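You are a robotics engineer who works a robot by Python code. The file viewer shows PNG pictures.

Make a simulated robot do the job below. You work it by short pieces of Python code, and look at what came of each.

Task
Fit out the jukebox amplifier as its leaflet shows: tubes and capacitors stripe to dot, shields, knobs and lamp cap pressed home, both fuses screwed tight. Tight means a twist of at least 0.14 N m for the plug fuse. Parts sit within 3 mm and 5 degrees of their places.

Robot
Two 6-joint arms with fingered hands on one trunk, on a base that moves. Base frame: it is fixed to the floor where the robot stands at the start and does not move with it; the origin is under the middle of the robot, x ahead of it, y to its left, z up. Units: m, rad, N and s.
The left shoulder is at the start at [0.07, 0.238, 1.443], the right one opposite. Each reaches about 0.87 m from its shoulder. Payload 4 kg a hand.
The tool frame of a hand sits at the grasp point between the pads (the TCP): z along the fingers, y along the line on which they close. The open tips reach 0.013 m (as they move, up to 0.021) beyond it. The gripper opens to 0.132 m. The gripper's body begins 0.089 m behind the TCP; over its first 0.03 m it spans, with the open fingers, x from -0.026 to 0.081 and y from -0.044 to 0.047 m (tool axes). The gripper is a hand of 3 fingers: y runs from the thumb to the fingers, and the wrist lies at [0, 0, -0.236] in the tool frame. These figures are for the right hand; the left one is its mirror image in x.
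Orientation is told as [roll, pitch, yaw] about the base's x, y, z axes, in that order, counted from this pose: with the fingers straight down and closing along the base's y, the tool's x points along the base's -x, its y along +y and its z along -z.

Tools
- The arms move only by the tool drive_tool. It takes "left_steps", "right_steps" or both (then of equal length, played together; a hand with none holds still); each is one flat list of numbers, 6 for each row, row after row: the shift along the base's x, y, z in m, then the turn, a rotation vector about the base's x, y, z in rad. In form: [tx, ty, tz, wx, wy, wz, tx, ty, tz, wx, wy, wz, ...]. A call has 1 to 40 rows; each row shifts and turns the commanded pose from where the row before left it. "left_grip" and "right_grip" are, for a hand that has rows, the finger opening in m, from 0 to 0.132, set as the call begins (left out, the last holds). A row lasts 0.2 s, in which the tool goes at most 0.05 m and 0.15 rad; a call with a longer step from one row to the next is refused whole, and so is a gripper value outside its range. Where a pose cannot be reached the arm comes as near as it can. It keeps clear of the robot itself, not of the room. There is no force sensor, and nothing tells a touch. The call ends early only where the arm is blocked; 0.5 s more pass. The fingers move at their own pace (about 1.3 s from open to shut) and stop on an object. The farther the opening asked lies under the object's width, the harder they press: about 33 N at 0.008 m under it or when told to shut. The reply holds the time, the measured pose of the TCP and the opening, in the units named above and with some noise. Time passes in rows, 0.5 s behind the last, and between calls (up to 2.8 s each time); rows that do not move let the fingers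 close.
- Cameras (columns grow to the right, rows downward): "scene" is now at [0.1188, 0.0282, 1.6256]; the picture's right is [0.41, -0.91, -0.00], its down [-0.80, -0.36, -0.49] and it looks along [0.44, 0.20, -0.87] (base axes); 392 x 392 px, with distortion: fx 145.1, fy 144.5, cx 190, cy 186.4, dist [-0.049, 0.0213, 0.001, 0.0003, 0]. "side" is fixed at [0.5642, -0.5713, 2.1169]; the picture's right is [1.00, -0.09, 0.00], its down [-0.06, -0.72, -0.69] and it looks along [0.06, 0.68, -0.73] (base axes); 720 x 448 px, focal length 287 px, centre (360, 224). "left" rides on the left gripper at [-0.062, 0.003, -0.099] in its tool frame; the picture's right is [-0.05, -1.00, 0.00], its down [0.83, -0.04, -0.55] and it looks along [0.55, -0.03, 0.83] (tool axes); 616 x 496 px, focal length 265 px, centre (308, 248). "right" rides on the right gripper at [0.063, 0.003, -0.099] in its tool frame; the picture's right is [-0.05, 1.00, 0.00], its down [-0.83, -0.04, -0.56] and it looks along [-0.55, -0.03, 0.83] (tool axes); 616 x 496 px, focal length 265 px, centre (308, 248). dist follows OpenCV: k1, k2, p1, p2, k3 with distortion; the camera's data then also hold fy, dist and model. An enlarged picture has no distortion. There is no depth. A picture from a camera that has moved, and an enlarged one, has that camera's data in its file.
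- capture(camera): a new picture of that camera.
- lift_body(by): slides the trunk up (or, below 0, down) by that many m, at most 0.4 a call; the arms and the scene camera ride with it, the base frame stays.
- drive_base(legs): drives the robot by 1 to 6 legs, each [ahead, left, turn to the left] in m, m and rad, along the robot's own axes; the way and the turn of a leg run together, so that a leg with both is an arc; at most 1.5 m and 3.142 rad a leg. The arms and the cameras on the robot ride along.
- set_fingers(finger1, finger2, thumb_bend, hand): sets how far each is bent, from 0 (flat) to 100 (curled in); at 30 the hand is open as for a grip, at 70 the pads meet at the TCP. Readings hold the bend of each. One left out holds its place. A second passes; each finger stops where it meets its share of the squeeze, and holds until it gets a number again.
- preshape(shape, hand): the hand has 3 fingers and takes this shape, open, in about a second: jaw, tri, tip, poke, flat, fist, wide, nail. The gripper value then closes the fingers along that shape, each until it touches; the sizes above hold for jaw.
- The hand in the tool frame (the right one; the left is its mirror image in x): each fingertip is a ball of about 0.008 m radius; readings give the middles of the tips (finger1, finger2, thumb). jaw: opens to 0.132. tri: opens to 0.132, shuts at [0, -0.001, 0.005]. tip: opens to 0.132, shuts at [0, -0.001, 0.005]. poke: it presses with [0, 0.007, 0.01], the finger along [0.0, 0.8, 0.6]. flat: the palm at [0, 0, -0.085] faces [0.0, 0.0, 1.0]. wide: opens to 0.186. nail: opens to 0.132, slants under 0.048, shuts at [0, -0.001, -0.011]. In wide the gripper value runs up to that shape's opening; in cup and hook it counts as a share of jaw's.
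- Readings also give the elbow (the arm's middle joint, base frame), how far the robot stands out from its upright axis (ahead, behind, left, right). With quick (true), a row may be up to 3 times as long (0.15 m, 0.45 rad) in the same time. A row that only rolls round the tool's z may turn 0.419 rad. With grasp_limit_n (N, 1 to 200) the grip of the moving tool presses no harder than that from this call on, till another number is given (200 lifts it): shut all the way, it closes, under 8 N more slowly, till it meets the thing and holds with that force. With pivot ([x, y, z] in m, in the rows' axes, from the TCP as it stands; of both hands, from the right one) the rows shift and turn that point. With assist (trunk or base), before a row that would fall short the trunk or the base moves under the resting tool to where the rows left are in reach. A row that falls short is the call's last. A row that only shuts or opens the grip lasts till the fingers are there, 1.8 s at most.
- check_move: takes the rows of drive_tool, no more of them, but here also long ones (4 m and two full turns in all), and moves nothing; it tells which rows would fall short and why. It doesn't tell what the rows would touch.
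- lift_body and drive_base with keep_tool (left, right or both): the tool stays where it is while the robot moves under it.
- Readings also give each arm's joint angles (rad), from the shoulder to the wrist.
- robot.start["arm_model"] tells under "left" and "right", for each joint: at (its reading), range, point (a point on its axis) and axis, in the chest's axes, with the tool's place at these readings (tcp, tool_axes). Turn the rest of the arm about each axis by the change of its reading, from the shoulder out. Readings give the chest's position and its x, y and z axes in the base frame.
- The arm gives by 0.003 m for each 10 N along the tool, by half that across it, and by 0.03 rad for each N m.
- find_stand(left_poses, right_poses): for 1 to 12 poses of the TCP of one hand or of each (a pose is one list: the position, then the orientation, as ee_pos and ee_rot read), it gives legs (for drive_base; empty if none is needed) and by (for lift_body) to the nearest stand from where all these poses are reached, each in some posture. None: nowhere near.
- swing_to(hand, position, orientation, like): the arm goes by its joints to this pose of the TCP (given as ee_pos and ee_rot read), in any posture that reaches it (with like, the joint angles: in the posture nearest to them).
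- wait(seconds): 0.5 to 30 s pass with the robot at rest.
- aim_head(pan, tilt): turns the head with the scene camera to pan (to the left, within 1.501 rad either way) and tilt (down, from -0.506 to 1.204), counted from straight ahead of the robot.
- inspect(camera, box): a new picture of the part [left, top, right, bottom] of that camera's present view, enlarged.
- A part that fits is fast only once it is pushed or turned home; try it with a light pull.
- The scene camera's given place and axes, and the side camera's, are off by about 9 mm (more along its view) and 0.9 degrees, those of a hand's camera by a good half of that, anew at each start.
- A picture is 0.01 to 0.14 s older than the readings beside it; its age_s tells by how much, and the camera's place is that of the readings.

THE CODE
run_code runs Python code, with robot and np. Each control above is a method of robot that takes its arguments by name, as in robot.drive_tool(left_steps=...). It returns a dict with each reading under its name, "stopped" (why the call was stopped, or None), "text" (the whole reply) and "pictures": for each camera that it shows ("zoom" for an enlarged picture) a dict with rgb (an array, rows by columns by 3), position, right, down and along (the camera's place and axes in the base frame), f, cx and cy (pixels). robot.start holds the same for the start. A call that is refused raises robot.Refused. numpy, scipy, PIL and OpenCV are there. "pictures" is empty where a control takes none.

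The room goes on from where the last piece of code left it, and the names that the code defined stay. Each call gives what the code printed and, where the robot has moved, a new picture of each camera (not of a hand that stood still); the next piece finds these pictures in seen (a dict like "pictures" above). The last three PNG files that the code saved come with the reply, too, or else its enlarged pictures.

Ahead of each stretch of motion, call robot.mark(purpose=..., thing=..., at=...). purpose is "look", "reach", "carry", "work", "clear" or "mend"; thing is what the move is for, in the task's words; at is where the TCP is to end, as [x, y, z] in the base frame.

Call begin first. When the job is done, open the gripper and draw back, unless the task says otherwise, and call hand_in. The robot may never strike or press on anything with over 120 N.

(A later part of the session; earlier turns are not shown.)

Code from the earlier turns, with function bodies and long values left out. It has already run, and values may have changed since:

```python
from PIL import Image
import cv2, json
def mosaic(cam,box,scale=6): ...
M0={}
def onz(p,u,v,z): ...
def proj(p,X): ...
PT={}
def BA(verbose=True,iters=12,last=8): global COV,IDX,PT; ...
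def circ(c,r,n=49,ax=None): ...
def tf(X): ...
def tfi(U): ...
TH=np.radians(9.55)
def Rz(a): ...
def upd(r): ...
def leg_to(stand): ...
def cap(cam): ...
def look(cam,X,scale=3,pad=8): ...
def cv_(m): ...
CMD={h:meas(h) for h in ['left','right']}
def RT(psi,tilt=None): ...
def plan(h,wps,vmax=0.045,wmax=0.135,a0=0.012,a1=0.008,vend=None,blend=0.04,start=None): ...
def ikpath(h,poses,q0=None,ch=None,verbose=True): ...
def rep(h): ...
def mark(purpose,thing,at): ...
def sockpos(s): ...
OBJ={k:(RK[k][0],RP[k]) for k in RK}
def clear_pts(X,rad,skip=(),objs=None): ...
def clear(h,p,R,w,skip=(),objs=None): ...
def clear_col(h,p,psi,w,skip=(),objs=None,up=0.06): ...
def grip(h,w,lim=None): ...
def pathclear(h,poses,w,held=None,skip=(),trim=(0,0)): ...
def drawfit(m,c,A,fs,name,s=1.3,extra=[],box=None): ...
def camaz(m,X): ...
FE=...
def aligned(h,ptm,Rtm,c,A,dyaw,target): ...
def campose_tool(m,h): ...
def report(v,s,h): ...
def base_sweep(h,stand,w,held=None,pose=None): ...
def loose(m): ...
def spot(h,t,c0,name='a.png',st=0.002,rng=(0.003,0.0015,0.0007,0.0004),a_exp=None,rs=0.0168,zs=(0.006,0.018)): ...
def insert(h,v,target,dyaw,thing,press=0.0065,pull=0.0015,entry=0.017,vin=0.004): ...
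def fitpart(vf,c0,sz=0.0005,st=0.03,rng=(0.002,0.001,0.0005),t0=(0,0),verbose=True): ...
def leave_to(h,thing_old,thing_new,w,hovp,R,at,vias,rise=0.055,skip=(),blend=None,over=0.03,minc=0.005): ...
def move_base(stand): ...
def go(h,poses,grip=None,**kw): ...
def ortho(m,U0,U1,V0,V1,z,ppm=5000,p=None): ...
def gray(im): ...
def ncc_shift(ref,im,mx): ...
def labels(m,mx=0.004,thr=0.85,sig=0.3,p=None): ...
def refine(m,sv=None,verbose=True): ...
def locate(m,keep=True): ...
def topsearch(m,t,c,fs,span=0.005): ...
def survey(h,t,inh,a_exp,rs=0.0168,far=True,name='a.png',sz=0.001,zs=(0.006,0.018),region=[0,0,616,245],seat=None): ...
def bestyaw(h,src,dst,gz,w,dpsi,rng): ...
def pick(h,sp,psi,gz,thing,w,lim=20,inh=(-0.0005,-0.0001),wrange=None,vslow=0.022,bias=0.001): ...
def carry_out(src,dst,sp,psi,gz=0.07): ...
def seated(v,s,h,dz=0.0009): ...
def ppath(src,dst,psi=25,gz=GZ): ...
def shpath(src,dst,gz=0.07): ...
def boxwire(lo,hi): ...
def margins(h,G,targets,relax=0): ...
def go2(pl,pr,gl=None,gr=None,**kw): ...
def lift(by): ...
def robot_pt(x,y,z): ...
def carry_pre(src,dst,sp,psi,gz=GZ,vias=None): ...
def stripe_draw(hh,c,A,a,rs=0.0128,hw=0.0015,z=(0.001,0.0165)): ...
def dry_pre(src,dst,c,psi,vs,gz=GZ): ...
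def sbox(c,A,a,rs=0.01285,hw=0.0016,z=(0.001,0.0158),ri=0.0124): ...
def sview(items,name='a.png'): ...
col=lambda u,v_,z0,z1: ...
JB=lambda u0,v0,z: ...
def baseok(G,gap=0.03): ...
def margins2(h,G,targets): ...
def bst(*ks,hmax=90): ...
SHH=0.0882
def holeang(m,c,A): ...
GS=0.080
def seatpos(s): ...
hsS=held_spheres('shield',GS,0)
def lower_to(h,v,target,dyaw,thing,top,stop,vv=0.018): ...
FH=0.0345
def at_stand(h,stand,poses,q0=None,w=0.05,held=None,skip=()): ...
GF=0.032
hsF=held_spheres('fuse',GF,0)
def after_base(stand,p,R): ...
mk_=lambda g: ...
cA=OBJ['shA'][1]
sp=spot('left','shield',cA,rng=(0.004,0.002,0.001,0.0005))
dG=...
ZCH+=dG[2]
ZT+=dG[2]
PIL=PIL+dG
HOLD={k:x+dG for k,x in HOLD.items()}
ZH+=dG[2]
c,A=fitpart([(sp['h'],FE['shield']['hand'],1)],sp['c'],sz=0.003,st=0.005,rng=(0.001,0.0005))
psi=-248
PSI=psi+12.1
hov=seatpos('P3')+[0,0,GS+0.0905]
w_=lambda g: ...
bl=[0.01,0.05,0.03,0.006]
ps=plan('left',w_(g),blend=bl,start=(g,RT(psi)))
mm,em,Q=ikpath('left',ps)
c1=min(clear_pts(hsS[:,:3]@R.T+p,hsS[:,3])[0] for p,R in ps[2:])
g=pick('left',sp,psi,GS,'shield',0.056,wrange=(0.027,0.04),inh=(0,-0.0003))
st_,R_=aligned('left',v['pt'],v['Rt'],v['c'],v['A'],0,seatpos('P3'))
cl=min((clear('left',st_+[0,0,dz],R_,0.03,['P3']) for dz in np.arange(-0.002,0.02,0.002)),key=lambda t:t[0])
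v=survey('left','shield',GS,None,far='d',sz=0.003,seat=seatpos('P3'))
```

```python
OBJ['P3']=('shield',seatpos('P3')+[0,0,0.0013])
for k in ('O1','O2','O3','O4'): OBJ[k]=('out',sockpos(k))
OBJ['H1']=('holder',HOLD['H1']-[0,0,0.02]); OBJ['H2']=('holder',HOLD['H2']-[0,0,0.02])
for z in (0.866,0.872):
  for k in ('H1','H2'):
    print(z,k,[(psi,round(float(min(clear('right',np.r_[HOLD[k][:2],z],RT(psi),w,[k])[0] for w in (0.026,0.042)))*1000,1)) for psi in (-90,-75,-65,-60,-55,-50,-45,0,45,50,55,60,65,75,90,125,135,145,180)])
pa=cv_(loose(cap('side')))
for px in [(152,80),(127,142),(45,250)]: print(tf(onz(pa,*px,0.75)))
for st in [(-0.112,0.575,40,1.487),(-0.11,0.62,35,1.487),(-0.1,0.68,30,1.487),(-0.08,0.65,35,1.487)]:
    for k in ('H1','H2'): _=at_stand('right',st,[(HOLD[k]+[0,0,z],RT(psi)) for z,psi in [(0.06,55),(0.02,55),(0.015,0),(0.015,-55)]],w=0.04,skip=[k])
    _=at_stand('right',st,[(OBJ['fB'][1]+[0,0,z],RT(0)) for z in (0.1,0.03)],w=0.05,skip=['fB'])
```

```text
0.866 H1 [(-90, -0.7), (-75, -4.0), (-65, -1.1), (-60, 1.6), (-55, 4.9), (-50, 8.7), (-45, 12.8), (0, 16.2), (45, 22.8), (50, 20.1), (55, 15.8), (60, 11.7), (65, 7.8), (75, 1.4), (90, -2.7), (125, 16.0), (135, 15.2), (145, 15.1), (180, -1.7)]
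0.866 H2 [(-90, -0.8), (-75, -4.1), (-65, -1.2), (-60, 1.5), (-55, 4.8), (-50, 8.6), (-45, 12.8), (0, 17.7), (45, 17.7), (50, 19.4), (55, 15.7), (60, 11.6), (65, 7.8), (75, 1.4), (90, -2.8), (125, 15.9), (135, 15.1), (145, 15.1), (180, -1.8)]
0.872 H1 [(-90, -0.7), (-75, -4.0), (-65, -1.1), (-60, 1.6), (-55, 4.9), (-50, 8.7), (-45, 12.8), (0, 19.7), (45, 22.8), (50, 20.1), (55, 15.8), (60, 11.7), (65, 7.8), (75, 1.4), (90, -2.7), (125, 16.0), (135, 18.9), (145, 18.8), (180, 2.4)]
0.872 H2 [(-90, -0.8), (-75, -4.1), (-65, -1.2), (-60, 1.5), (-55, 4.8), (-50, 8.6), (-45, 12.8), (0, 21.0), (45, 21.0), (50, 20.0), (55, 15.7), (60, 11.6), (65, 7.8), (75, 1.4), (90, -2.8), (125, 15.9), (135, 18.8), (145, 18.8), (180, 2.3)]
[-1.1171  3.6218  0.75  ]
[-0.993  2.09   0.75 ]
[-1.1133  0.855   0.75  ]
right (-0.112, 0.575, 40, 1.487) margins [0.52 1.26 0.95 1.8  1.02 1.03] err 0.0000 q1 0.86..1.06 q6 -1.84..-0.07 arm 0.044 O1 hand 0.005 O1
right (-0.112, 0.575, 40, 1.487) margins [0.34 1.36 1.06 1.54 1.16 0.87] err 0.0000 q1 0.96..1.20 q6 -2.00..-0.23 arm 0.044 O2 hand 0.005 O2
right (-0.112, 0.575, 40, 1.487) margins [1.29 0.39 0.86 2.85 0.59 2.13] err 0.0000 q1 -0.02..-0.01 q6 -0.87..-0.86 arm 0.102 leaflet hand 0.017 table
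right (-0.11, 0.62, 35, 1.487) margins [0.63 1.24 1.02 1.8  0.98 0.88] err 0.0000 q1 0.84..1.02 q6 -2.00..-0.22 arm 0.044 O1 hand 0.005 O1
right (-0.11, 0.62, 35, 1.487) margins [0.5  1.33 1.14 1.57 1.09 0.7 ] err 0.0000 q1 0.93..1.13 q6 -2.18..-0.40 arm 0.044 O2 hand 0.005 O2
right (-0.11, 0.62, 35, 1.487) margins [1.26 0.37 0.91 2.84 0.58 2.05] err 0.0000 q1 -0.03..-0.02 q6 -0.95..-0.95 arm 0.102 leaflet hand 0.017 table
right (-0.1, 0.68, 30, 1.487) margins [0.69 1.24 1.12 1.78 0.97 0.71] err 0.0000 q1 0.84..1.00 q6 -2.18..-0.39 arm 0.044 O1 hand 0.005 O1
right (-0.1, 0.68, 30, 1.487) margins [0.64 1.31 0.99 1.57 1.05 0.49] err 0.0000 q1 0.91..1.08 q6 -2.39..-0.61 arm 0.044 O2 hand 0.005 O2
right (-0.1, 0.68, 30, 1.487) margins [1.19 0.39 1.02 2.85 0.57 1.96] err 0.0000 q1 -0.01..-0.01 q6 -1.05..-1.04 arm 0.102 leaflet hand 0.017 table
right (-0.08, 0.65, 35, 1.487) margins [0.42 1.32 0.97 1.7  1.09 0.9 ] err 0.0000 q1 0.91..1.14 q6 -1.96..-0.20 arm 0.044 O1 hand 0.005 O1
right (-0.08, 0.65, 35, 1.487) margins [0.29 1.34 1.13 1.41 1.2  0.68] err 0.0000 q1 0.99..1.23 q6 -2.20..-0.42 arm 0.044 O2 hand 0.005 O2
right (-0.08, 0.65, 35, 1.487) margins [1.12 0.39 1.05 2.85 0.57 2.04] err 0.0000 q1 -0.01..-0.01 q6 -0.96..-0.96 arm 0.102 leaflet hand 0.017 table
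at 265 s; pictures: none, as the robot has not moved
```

```python
S3=(-0.11,0.62,35,1.487)
p0,Rc=CMD['left']; ps=plan('left',[(p0+[0,0,0.04],Rc,0.025),(tfi([0.42,-0.07,0.975]),None),(robot_pt(0.27,0.31,1.0),Rc)],blend=[0.015,0.05])
pathclear('left',ps,0.047,skip=['P3']); ikpath('left',ps); print(clear('left',p0,Rc,0.047,['P3']))
base_sweep('left',S3,0.047,pose=ps[-1]); base_sweep('right',S3,0.028,held=hsF); print(leg_to(S3))
mark('clear','shield',ps[-1][0]); grip('left',0.047); go('left',ps)
mark('carry','fuse',HOLD['H2']+[0,0,0.025]); move_base(S3)
```

```text
clearance hand 0.0146 bandR row 0 of 10
  clearance arm 0.1036 P2 row 0 of 10
rows 10 joint margins [0.65 0.92 0.26 2.26 0.33 1.05] ik err 0.0000 q end [-0.5   0.53  2.25  0.48 -1.68 -1.53]
(np.float64(0.010827179201104976), 'bandR')
  base sweep left 0.1187 O2
  base sweep right 0.1415 O2
[-0.04466330640953509, 0.809903677940703, 1.2995441817634739]
left U [ 0.5103 -0.0698  0.9096] meas-cmd mm [-1.  -0.1 -1.3] deg [-0.18 -0.04  0.25] w 0.0461 chest z 1.4877 t 266.0
tips [[-0.0123, 0.0303, 0.0047], [0.0117, 0.0304, 0.005], [0.0003, -0.0325, 0.0036]] [56.0, 56.0, 56.0]
rows 10 joint margins [0.65 0.92 0.26 2.27 0.33 1.06] ik err 0.0000 q end [-0.5   0.52  2.25  0.47 -1.68 -1.53]
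left U [ 0.3064 -0.0678  0.9994] meas-cmd mm [-1.3 -0.4 -0.6] deg [-0.12 -0.13  0.25] w 0.0469 chest z 1.4869 t 268.5
stand [-0.109  0.61  35.198  1.487]
right U [0.3007 0.5137 1.0115] meas-cmd mm [-0.  -0.8 -1.9] deg [ 0.04 -0.04  0.04] w 0.0255 chest z 1.4871 t 273.0
left U [-0.07    1.0166  1.0003] meas-cmd mm [-0.  -0.4  0.2] deg [0.1  0.03 0.12] w 0.0469 chest z 1.4871 t 273.0
at 273 s; pictures: scene, right, left, side
```

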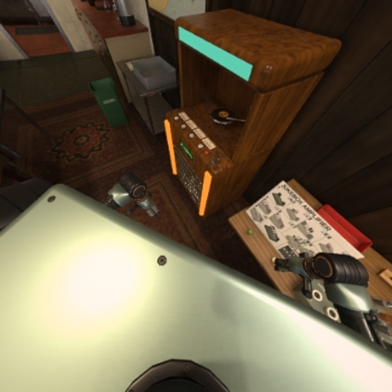

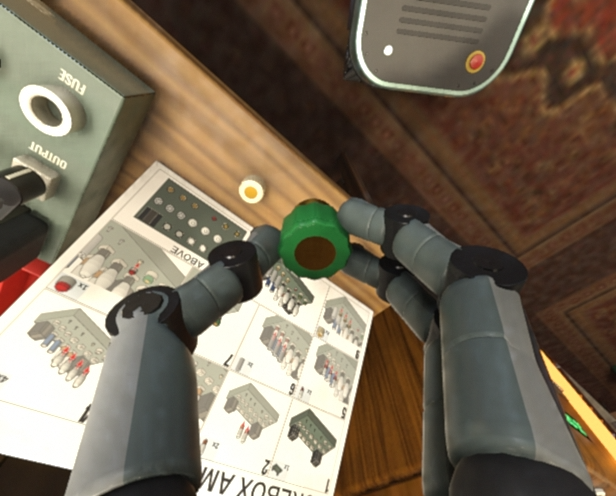

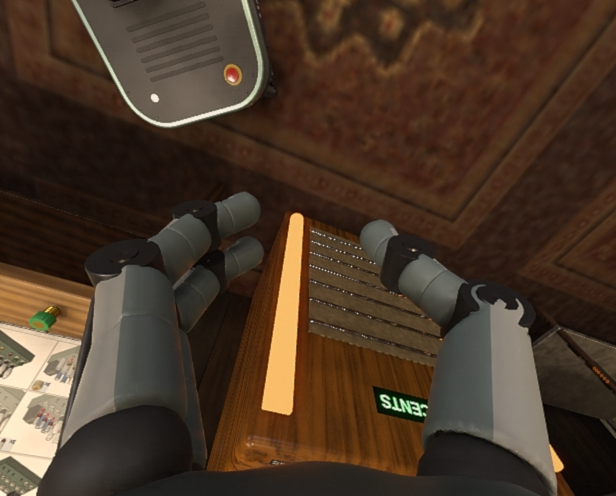

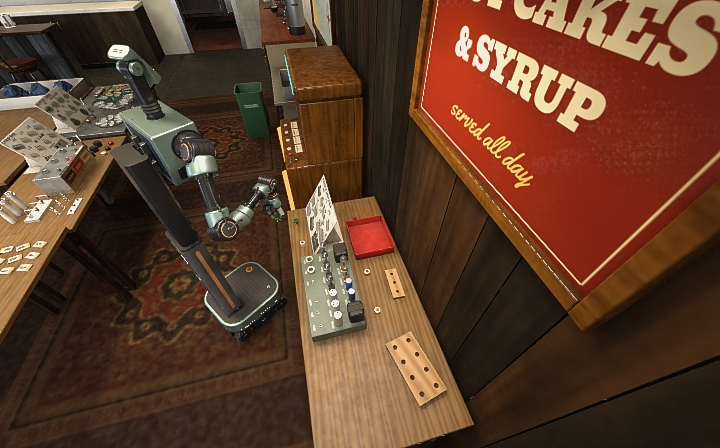

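```python
hq=loose(look('right',np.r_[circ(CMD['right'][0]-[0,0,GF],0.018,9),circ(CMD['right'][0]+[0,0,0.003],0.018,9)],6,8)); pt,Rt=campose_tool(hq,'right')
cq,Aq=fitpart([(hq,FE['fuse']['hand'],1)],pt-[0,0,GF],sz=0.002,st=0.05,rng=(0.003,0.0015,0.0007,0.0004)); print('in hand',Rt.T@(cq-pt)*1000,np.degrees(Aq[:2,2]))
a=drawfit(hq,cq,Aq,FE['fuse']['hand'],None,1.2)
dd=look('side',[cq],6); dd['view']=M0['side']['view']; uv=proj(cv_(dd),cq+[0,0,0.015]); b=drawfit(dd,cq,Aq,FE['fuse']['hand'],None,6,box=[uv[0]-50,uv[1]-50,uv[0]+50,uv[1]+50])
Hh=max(a.shape[0],b.shape[0]); Image.fromarray(np.hstack([np.pad(i,((0,Hh-i.shape[0]),(0,0),(0,0))) for i in (a,b)])).save('a.png')
ml_=loose(mosaic('right',[40,160,380,470],4)); Image.fromarray(ml_['rgb'][::-1,::-1]).save('b.png')
mk1b=loose(look('right',circ(OBJ['k1'][1]+[0,0,0.01],0.02,9),6))
```

```text
fit mm:  ri/full 0.02~0.03; ri/near -0.12~0.23; ri/near 0.02~0.08;
in hand [ 0.3343  1.6441 31.4916] [0.1823 1.0448]
at 273 s; pictures: a.png, b.png
```

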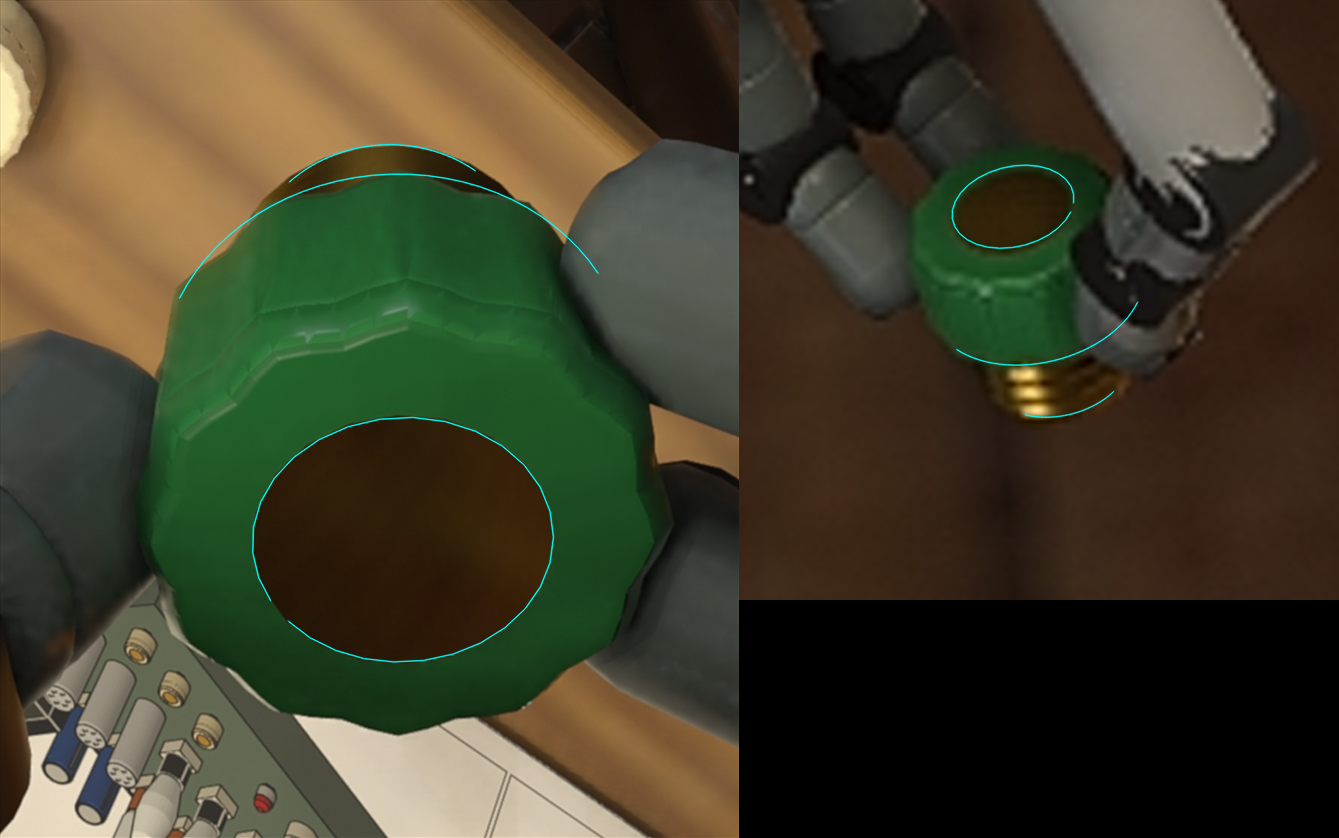

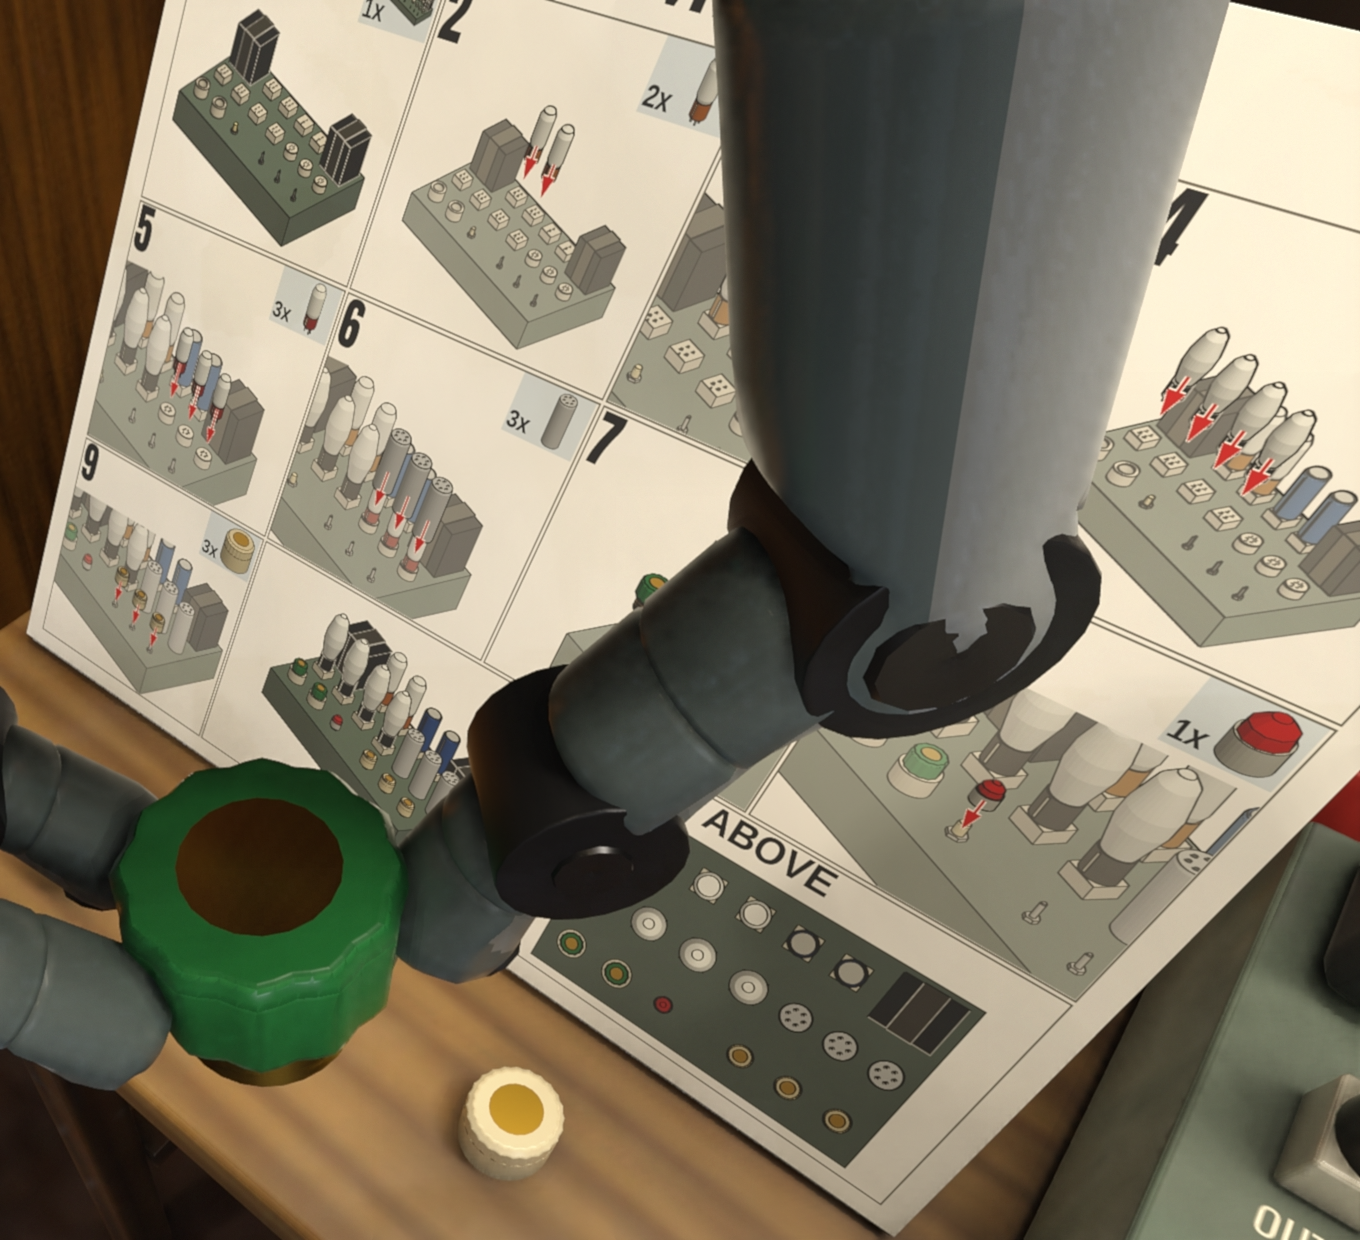

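```python
def flute(m,c,A,span=48):
    p=cv_(m); az=camaz(m,c)+180; a=np.radians(np.arange(az-span,az+span,0.5)); rs=np.arange(0.0135,0.018,0.00005)
    P=c+A[:,2]*(FH-0.002)+(np.stack([np.cos(a),np.sin(a),0*a],1)[:,None]*rs[None,:,None])@A.T; uv=(proj(p,P)-0.5).astype(np.float32)
    I=cv2.remap(m['rgb'].astype(np.float32),uv[...,0],uv[...,1],cv2.INTER_LINEAR); gq=(I[...,1]-np.maximum(I[...,0],I[...,2]))/(I.sum(-1)+20)
    ref=np.median(gq[:,:10]); r_=rs[0]+0.00005*np.clip((gq/ref-0.25)/0.5,0,1).sum(1)
    B=np.c_[np.cos(12*a),np.sin(12*a),np.ones_like(a),np.cos(a),np.sin(a),np.cos(24*a),np.sin(24*a)]; x=np.linalg.lstsq(B,r_,rcond=None)[0]
    return round((np.degrees(np.arctan2(x[1],x[0]))/12-np.degrees(TH))%30,2),round(np.hypot(x[0],x[1])*1000,2)
def yaw_of(R): return np.degrees(np.arctan2(-R[1,0],-R[0,0])-TH)
print(flute(hq,cq,Aq),yaw_of(Rt))
GFi=0.0315; PSI=62; hov=HOLD['H2']+[0,0,0.007+GFi]-RT(PSI)@np.array([0.0003,0.0016,0])
ps=plan('right',[(tfi([0.37,0.36,0.95]),None),(hov+tfi([-0.02,0.015,0.03]),RT(PSI)),(hov+[0,0,0.008],RT(PSI)),(hov,RT(PSI))],blend=[0.08,0.02,0.006])
pathclear('right',ps,0.026,held=hsF); ikpath('right',ps)
assert min(clear('right',p,R,0.026)[0] for p,R in ps)>0.007
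go('right',ps)
v=survey('right','fuse',GFi,None,far='d',region=[0,0,616,330]); report(v,HOLD['H2'],'right'); print(flute(v['h'],v['c'],v['A']),yaw_of(v['Rt']))
```

```text
(np.float64(10.91), np.float64(0.36)) 44.630413536164056
  clearance hand 0.0117 O2 row 11 of 12
  clearance held 0.0065 H2 row 11 of 12
  clearance arm 0.0580 O2 row 11 of 12
rows 12 joint margins [0.32 1.   0.27 1.62 0.33 0.67] ik err 0.0000 q end [-0.55  1.02  1.3   1.18 -0.9  -2.33]
rows 12 joint margins [0.32 1.   0.27 1.62 0.33 0.67] ik err 0.0000 q end [-0.55  1.02  1.3   1.18 -0.9  -2.33]
right U [0.4274 0.2459 0.8857] meas-cmd mm [ 0.5  0.4 -1.8] deg [0.21 0.02 0.07] w 0.0255 chest z 1.4871 t 276.1
  refine right 8 dv [ 0.74  0.19  0.61 -1.06 -0.91  2.38] rms 0.08
  refine scene 4 dv [ 0.12  0.03 -0.04  0.04  0.42  0.07] rms 0.10
  fit mm:  ri/full 0.02~0.04; ri/near -0.20~0.22; ri/near 0.07~0.08; si/full -0.13~0.09;
base-socket [-0.48 -0.23  6.31] lean [-0.17  1.14] tool-cmd [-0.51 -0.08 -0.72] in hand [ 0.49  1.45 31.48]
(np.float64(28.41), np.float64(0.33)) 62.0070502138218
at 276 s; pictures: scene, right, side, a.png
```

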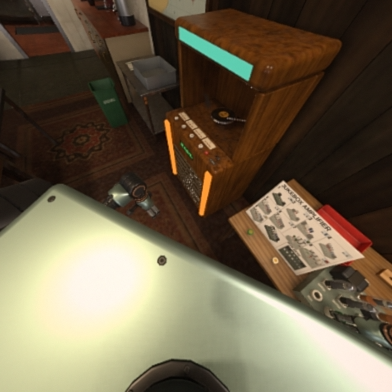

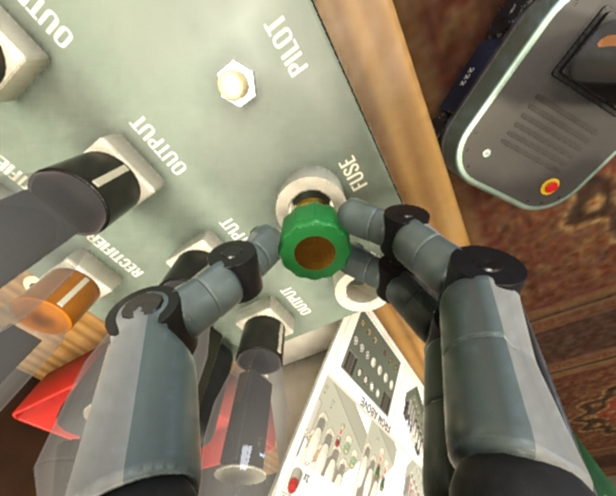

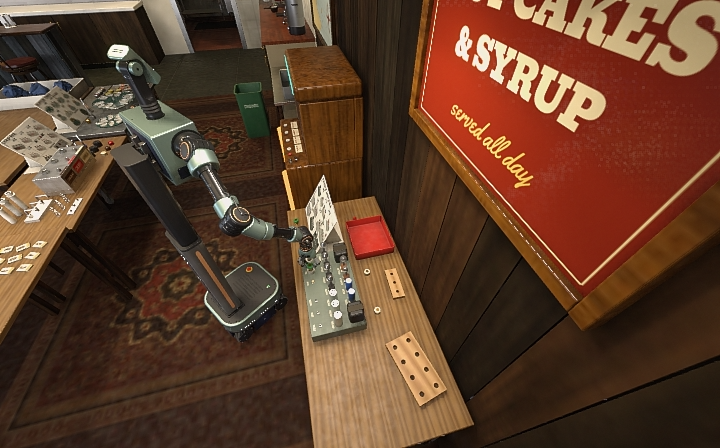

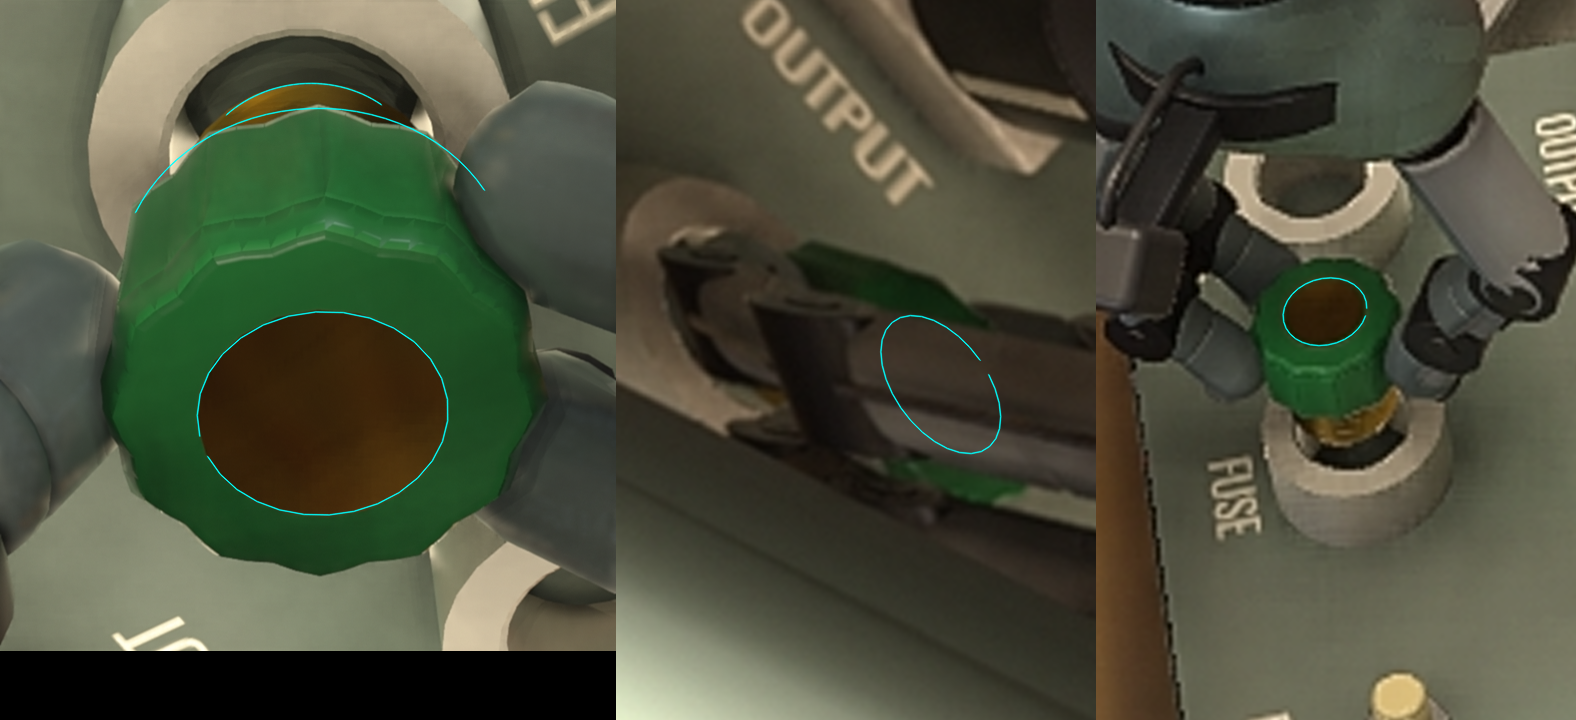

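```python
def fsurvey(k,name='a.png',h='right'):
    v=survey(h,'fuse',GFi,None,far='d' ,region=[0,0,616,330],sz=0.002,name=name); report(v,HOLD[k],h)
    v['fl']=flute(v['h'],v['c'],v['A'])[0]; v['yaw']=yaw_of(v['Rt']); v['yc']=yaw_of(CMD[h][1])
    print('flute %.2f  hand yaw %.2f  cmd yaw %.2f  flute-hand %.2f'%(v['fl'],v['yaw'],v['yc'],(v['fl']-v['yaw'])%30)); return v
CMD['right']=(v['pt'],v['Rt']); top,Rf=aligned('right',v['pt'],v['Rt'],v['c'],v['A'],0,HOLD['H2']); mark('work','fuse',top-[0,0,0.0165])
go('right',plan('right',[(top+[0,0,0.003],Rf,0.005),(top-[0,0,0.009],Rf,0.004)],blend=0.001,a0=0.006))
v=fsurvey('H2')
```

```text
rows 5 joint margins [0.61 1.36 1.19 1.65 1.1  0.58] ik err 0.0000 q end [-0.49  0.96  1.22  1.19 -0.91 -2.42]
right U [0.4273 0.2452 0.8723] meas-cmd mm [0.3 0.1 0.9] deg [-0.39 -0.07  0.07] w 0.0254 chest z 1.4872 t 277.4
  refine right 7 dv [ 0.36 -0.11  0.19  1.74 -1.98  0.86] rms 0.31
  refine scene 4 dv [ 0.04 -0.02 -0.09 -0.05  0.44  0.16] rms 0.12
  fit mm:  ri/full 0.00~0.03; ri/near 0.01~0.19; ri/near 0.01~0.10; si/full -0.09~0.12;
base-socket [ 0.06  0.06 -7.03] lean [0.6  0.47] tool-cmd [0.13 0.29 1.83] in hand [ 0.5   1.52 31.33]
flute 28.38  hand yaw 62.03  cmd yaw 62.00  flute-hand 26.35
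at 277 s; pictures: scene, right, side, a.png
```

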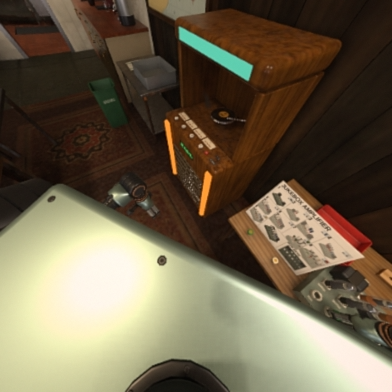

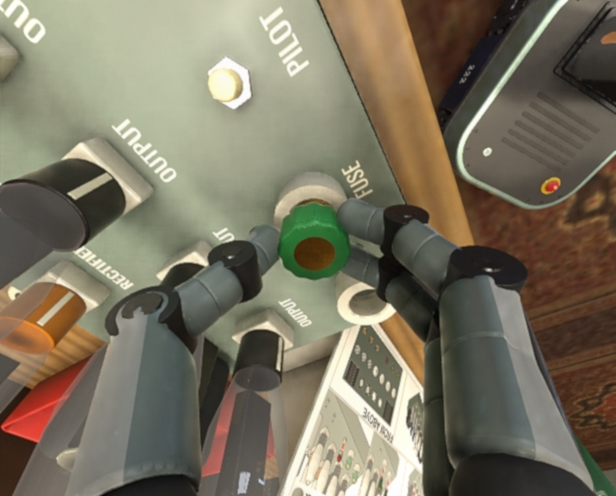

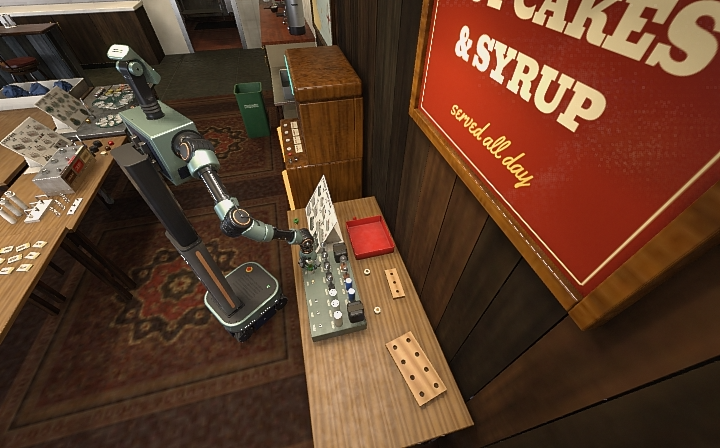

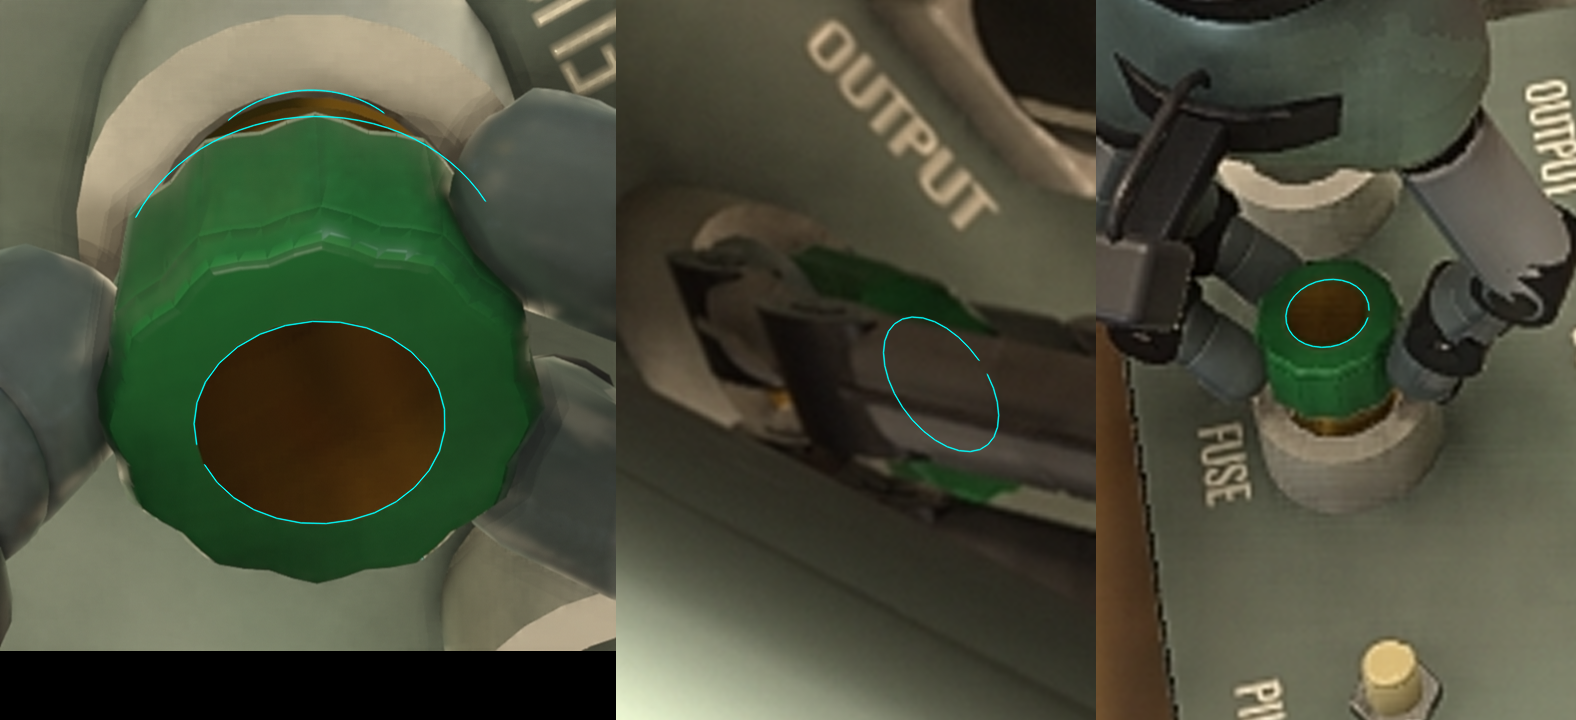

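```python
v=fsurvey('H2'); print(robot.capture(camera='right').get('clock'))
```

```text
refine right 7 dv [ 0.36 -0.1   0.19  1.83 -1.99  0.89] rms 0.32
  refine scene 4 dv [ 0.04 -0.02 -0.09 -0.05  0.45  0.16] rms 0.12
  fit mm:  ri/full 0.00~0.03; ri/near -0.00~0.21; ri/near 0.01~0.10; si/full -0.09~0.10;
base-socket [ 0.06  0.06 -7.02] lean [0.6  0.47] tool-cmd [0.13 0.29 1.83] in hand [ 0.5   1.52 31.33]
flute 28.39  hand yaw 62.03  cmd yaw 62.00  flute-hand 26.36
None
at 277 s; pictures: a.png
```

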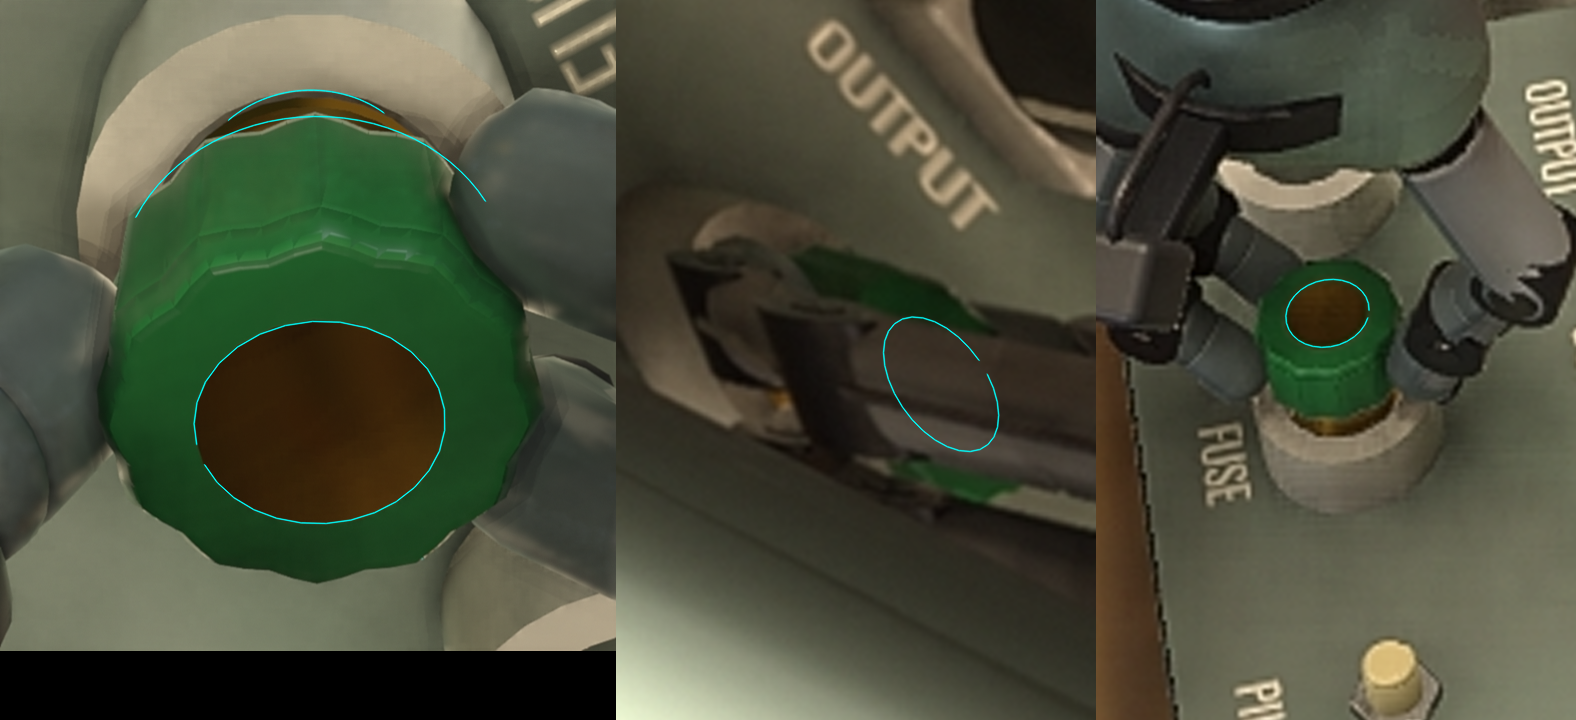

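```python
upd(robot.wait(seconds=0.5)); rep('right'); v=fsurvey('H2')
```

```text
right U [0.4272 0.2452 0.8722] meas-cmd mm [0.2 0.2 0.8] deg [-0.39 -0.07 -0.05] w 0.0254 chest z 1.4872 t 277.9
  refine right 7 dv [ 0.46  0.04  0.02  1.86 -2.24  0.34] rms 0.35
  refine scene 4 dv [ 0.03 -0.05 -0.08  0.04  0.43  0.14] rms 0.14
  fit mm:  ri/full -0.00~0.03; ri/near 0.01~0.19; ri/near 0.01~0.11; si/full -0.10~0.10;
base-socket [ 0.06  0.06 -7.02] lean [0.6  0.48] tool-cmd [0.05 0.32 1.85] in hand [ 0.47  1.46 31.34]
flute 28.42  hand yaw 62.03  cmd yaw 62.00  flute-hand 26.39
at 278 s; pictures: scene, side, a.png
```

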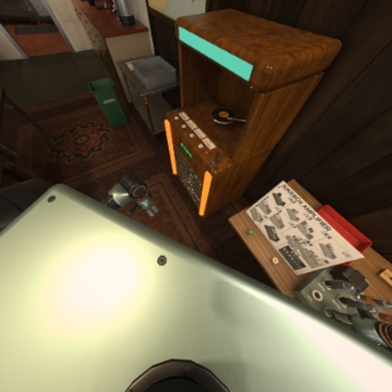

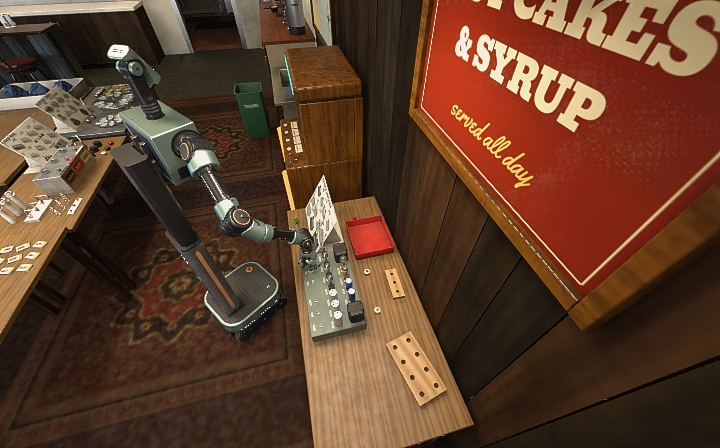

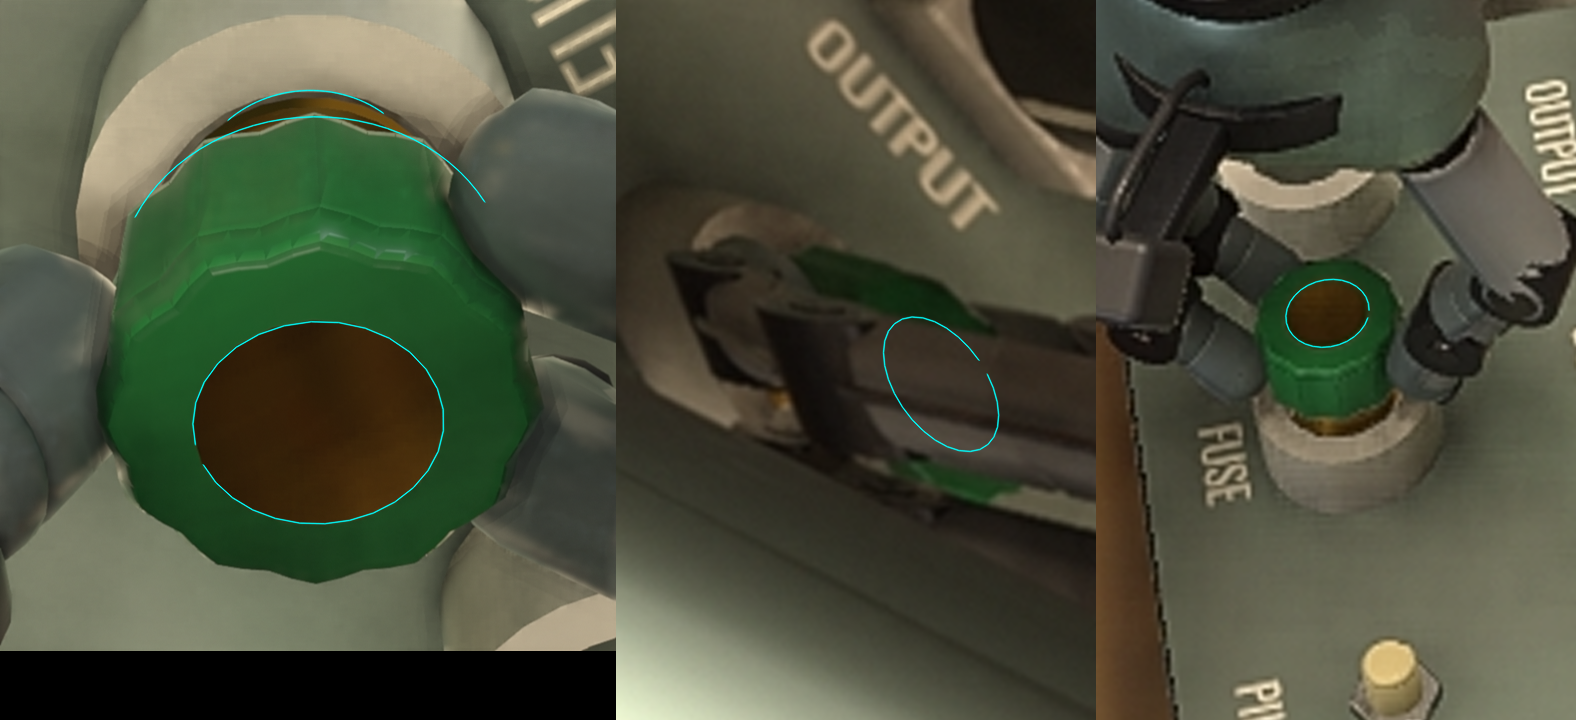

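```python
def turn_poses(h,axis,deg,feed,start=None,wmax=0.145):
    pc,Rc=start or CMD[h]; Th=np.radians(abs(deg)); n=max(1,int(np.ceil(Th/wmax+(0.9 if Th>0.3 else 0))))
    st=np.ones(n)
    if n>=4: st[0]=st[-1]=0.56
    ts=np.cumsum(st)/st.sum(); ax=np.r_[axis[:2],0]
    return [(ax+Rz(np.radians(deg)*t)@(pc-ax)-[0,0,feed*t],Rz(np.radians(deg)*t)@Rc) for t in ts]
ps=turn_poses('right',HOLD['H2'],-112,0.0015); pathclear('right',ps,0.026,skip=['H2'])
assert min(clear('right',p,R,0.026,['H2'])[0] for p,R in ps)>0.005
go('right',ps); v=fsurvey('H2')
```

```text
clearance hand 0.0106 O2 row 14 of 15
  clearance arm 0.0469 O2 row 0 of 15
rows 15 joint margins [0.63 1.36 1.19 1.68 1.1  0.66] ik err 0.0000 q end [-0.52  0.96  1.26  1.12 -0.88 -0.4 ]
right U [0.4236 0.2451 0.8721] meas-cmd mm [-0.3  0.2  2.2] deg [-0.05  0.28  0.17] w 0.0255 chest z 1.4877 t 281.2
  refine right 4 dv [-0.48  0.65 -0.08 -1.36 -0.39 -0.66] rms 0.08
  refine scene 2 dv [ 0.05  0.02 -0.05 -0.14  0.28 -0.05] rms 0.04
  fit mm:  ri/full -0.04~0.03; ri/near -0.03~0.20; ri/near -0.04~0.11; si/full -0.24~0.16;
base-socket [ 0.76 -0.04 -7.95] lean [-0.6  -0.04] tool-cmd [0.35 0.08 2.08] in hand [ 0.04  1.86 31.01]
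flute 7.00  hand yaw -49.85  cmd yaw -50.00  flute-hand 26.85
at 281 s; pictures: scene, right, side, a.png
```

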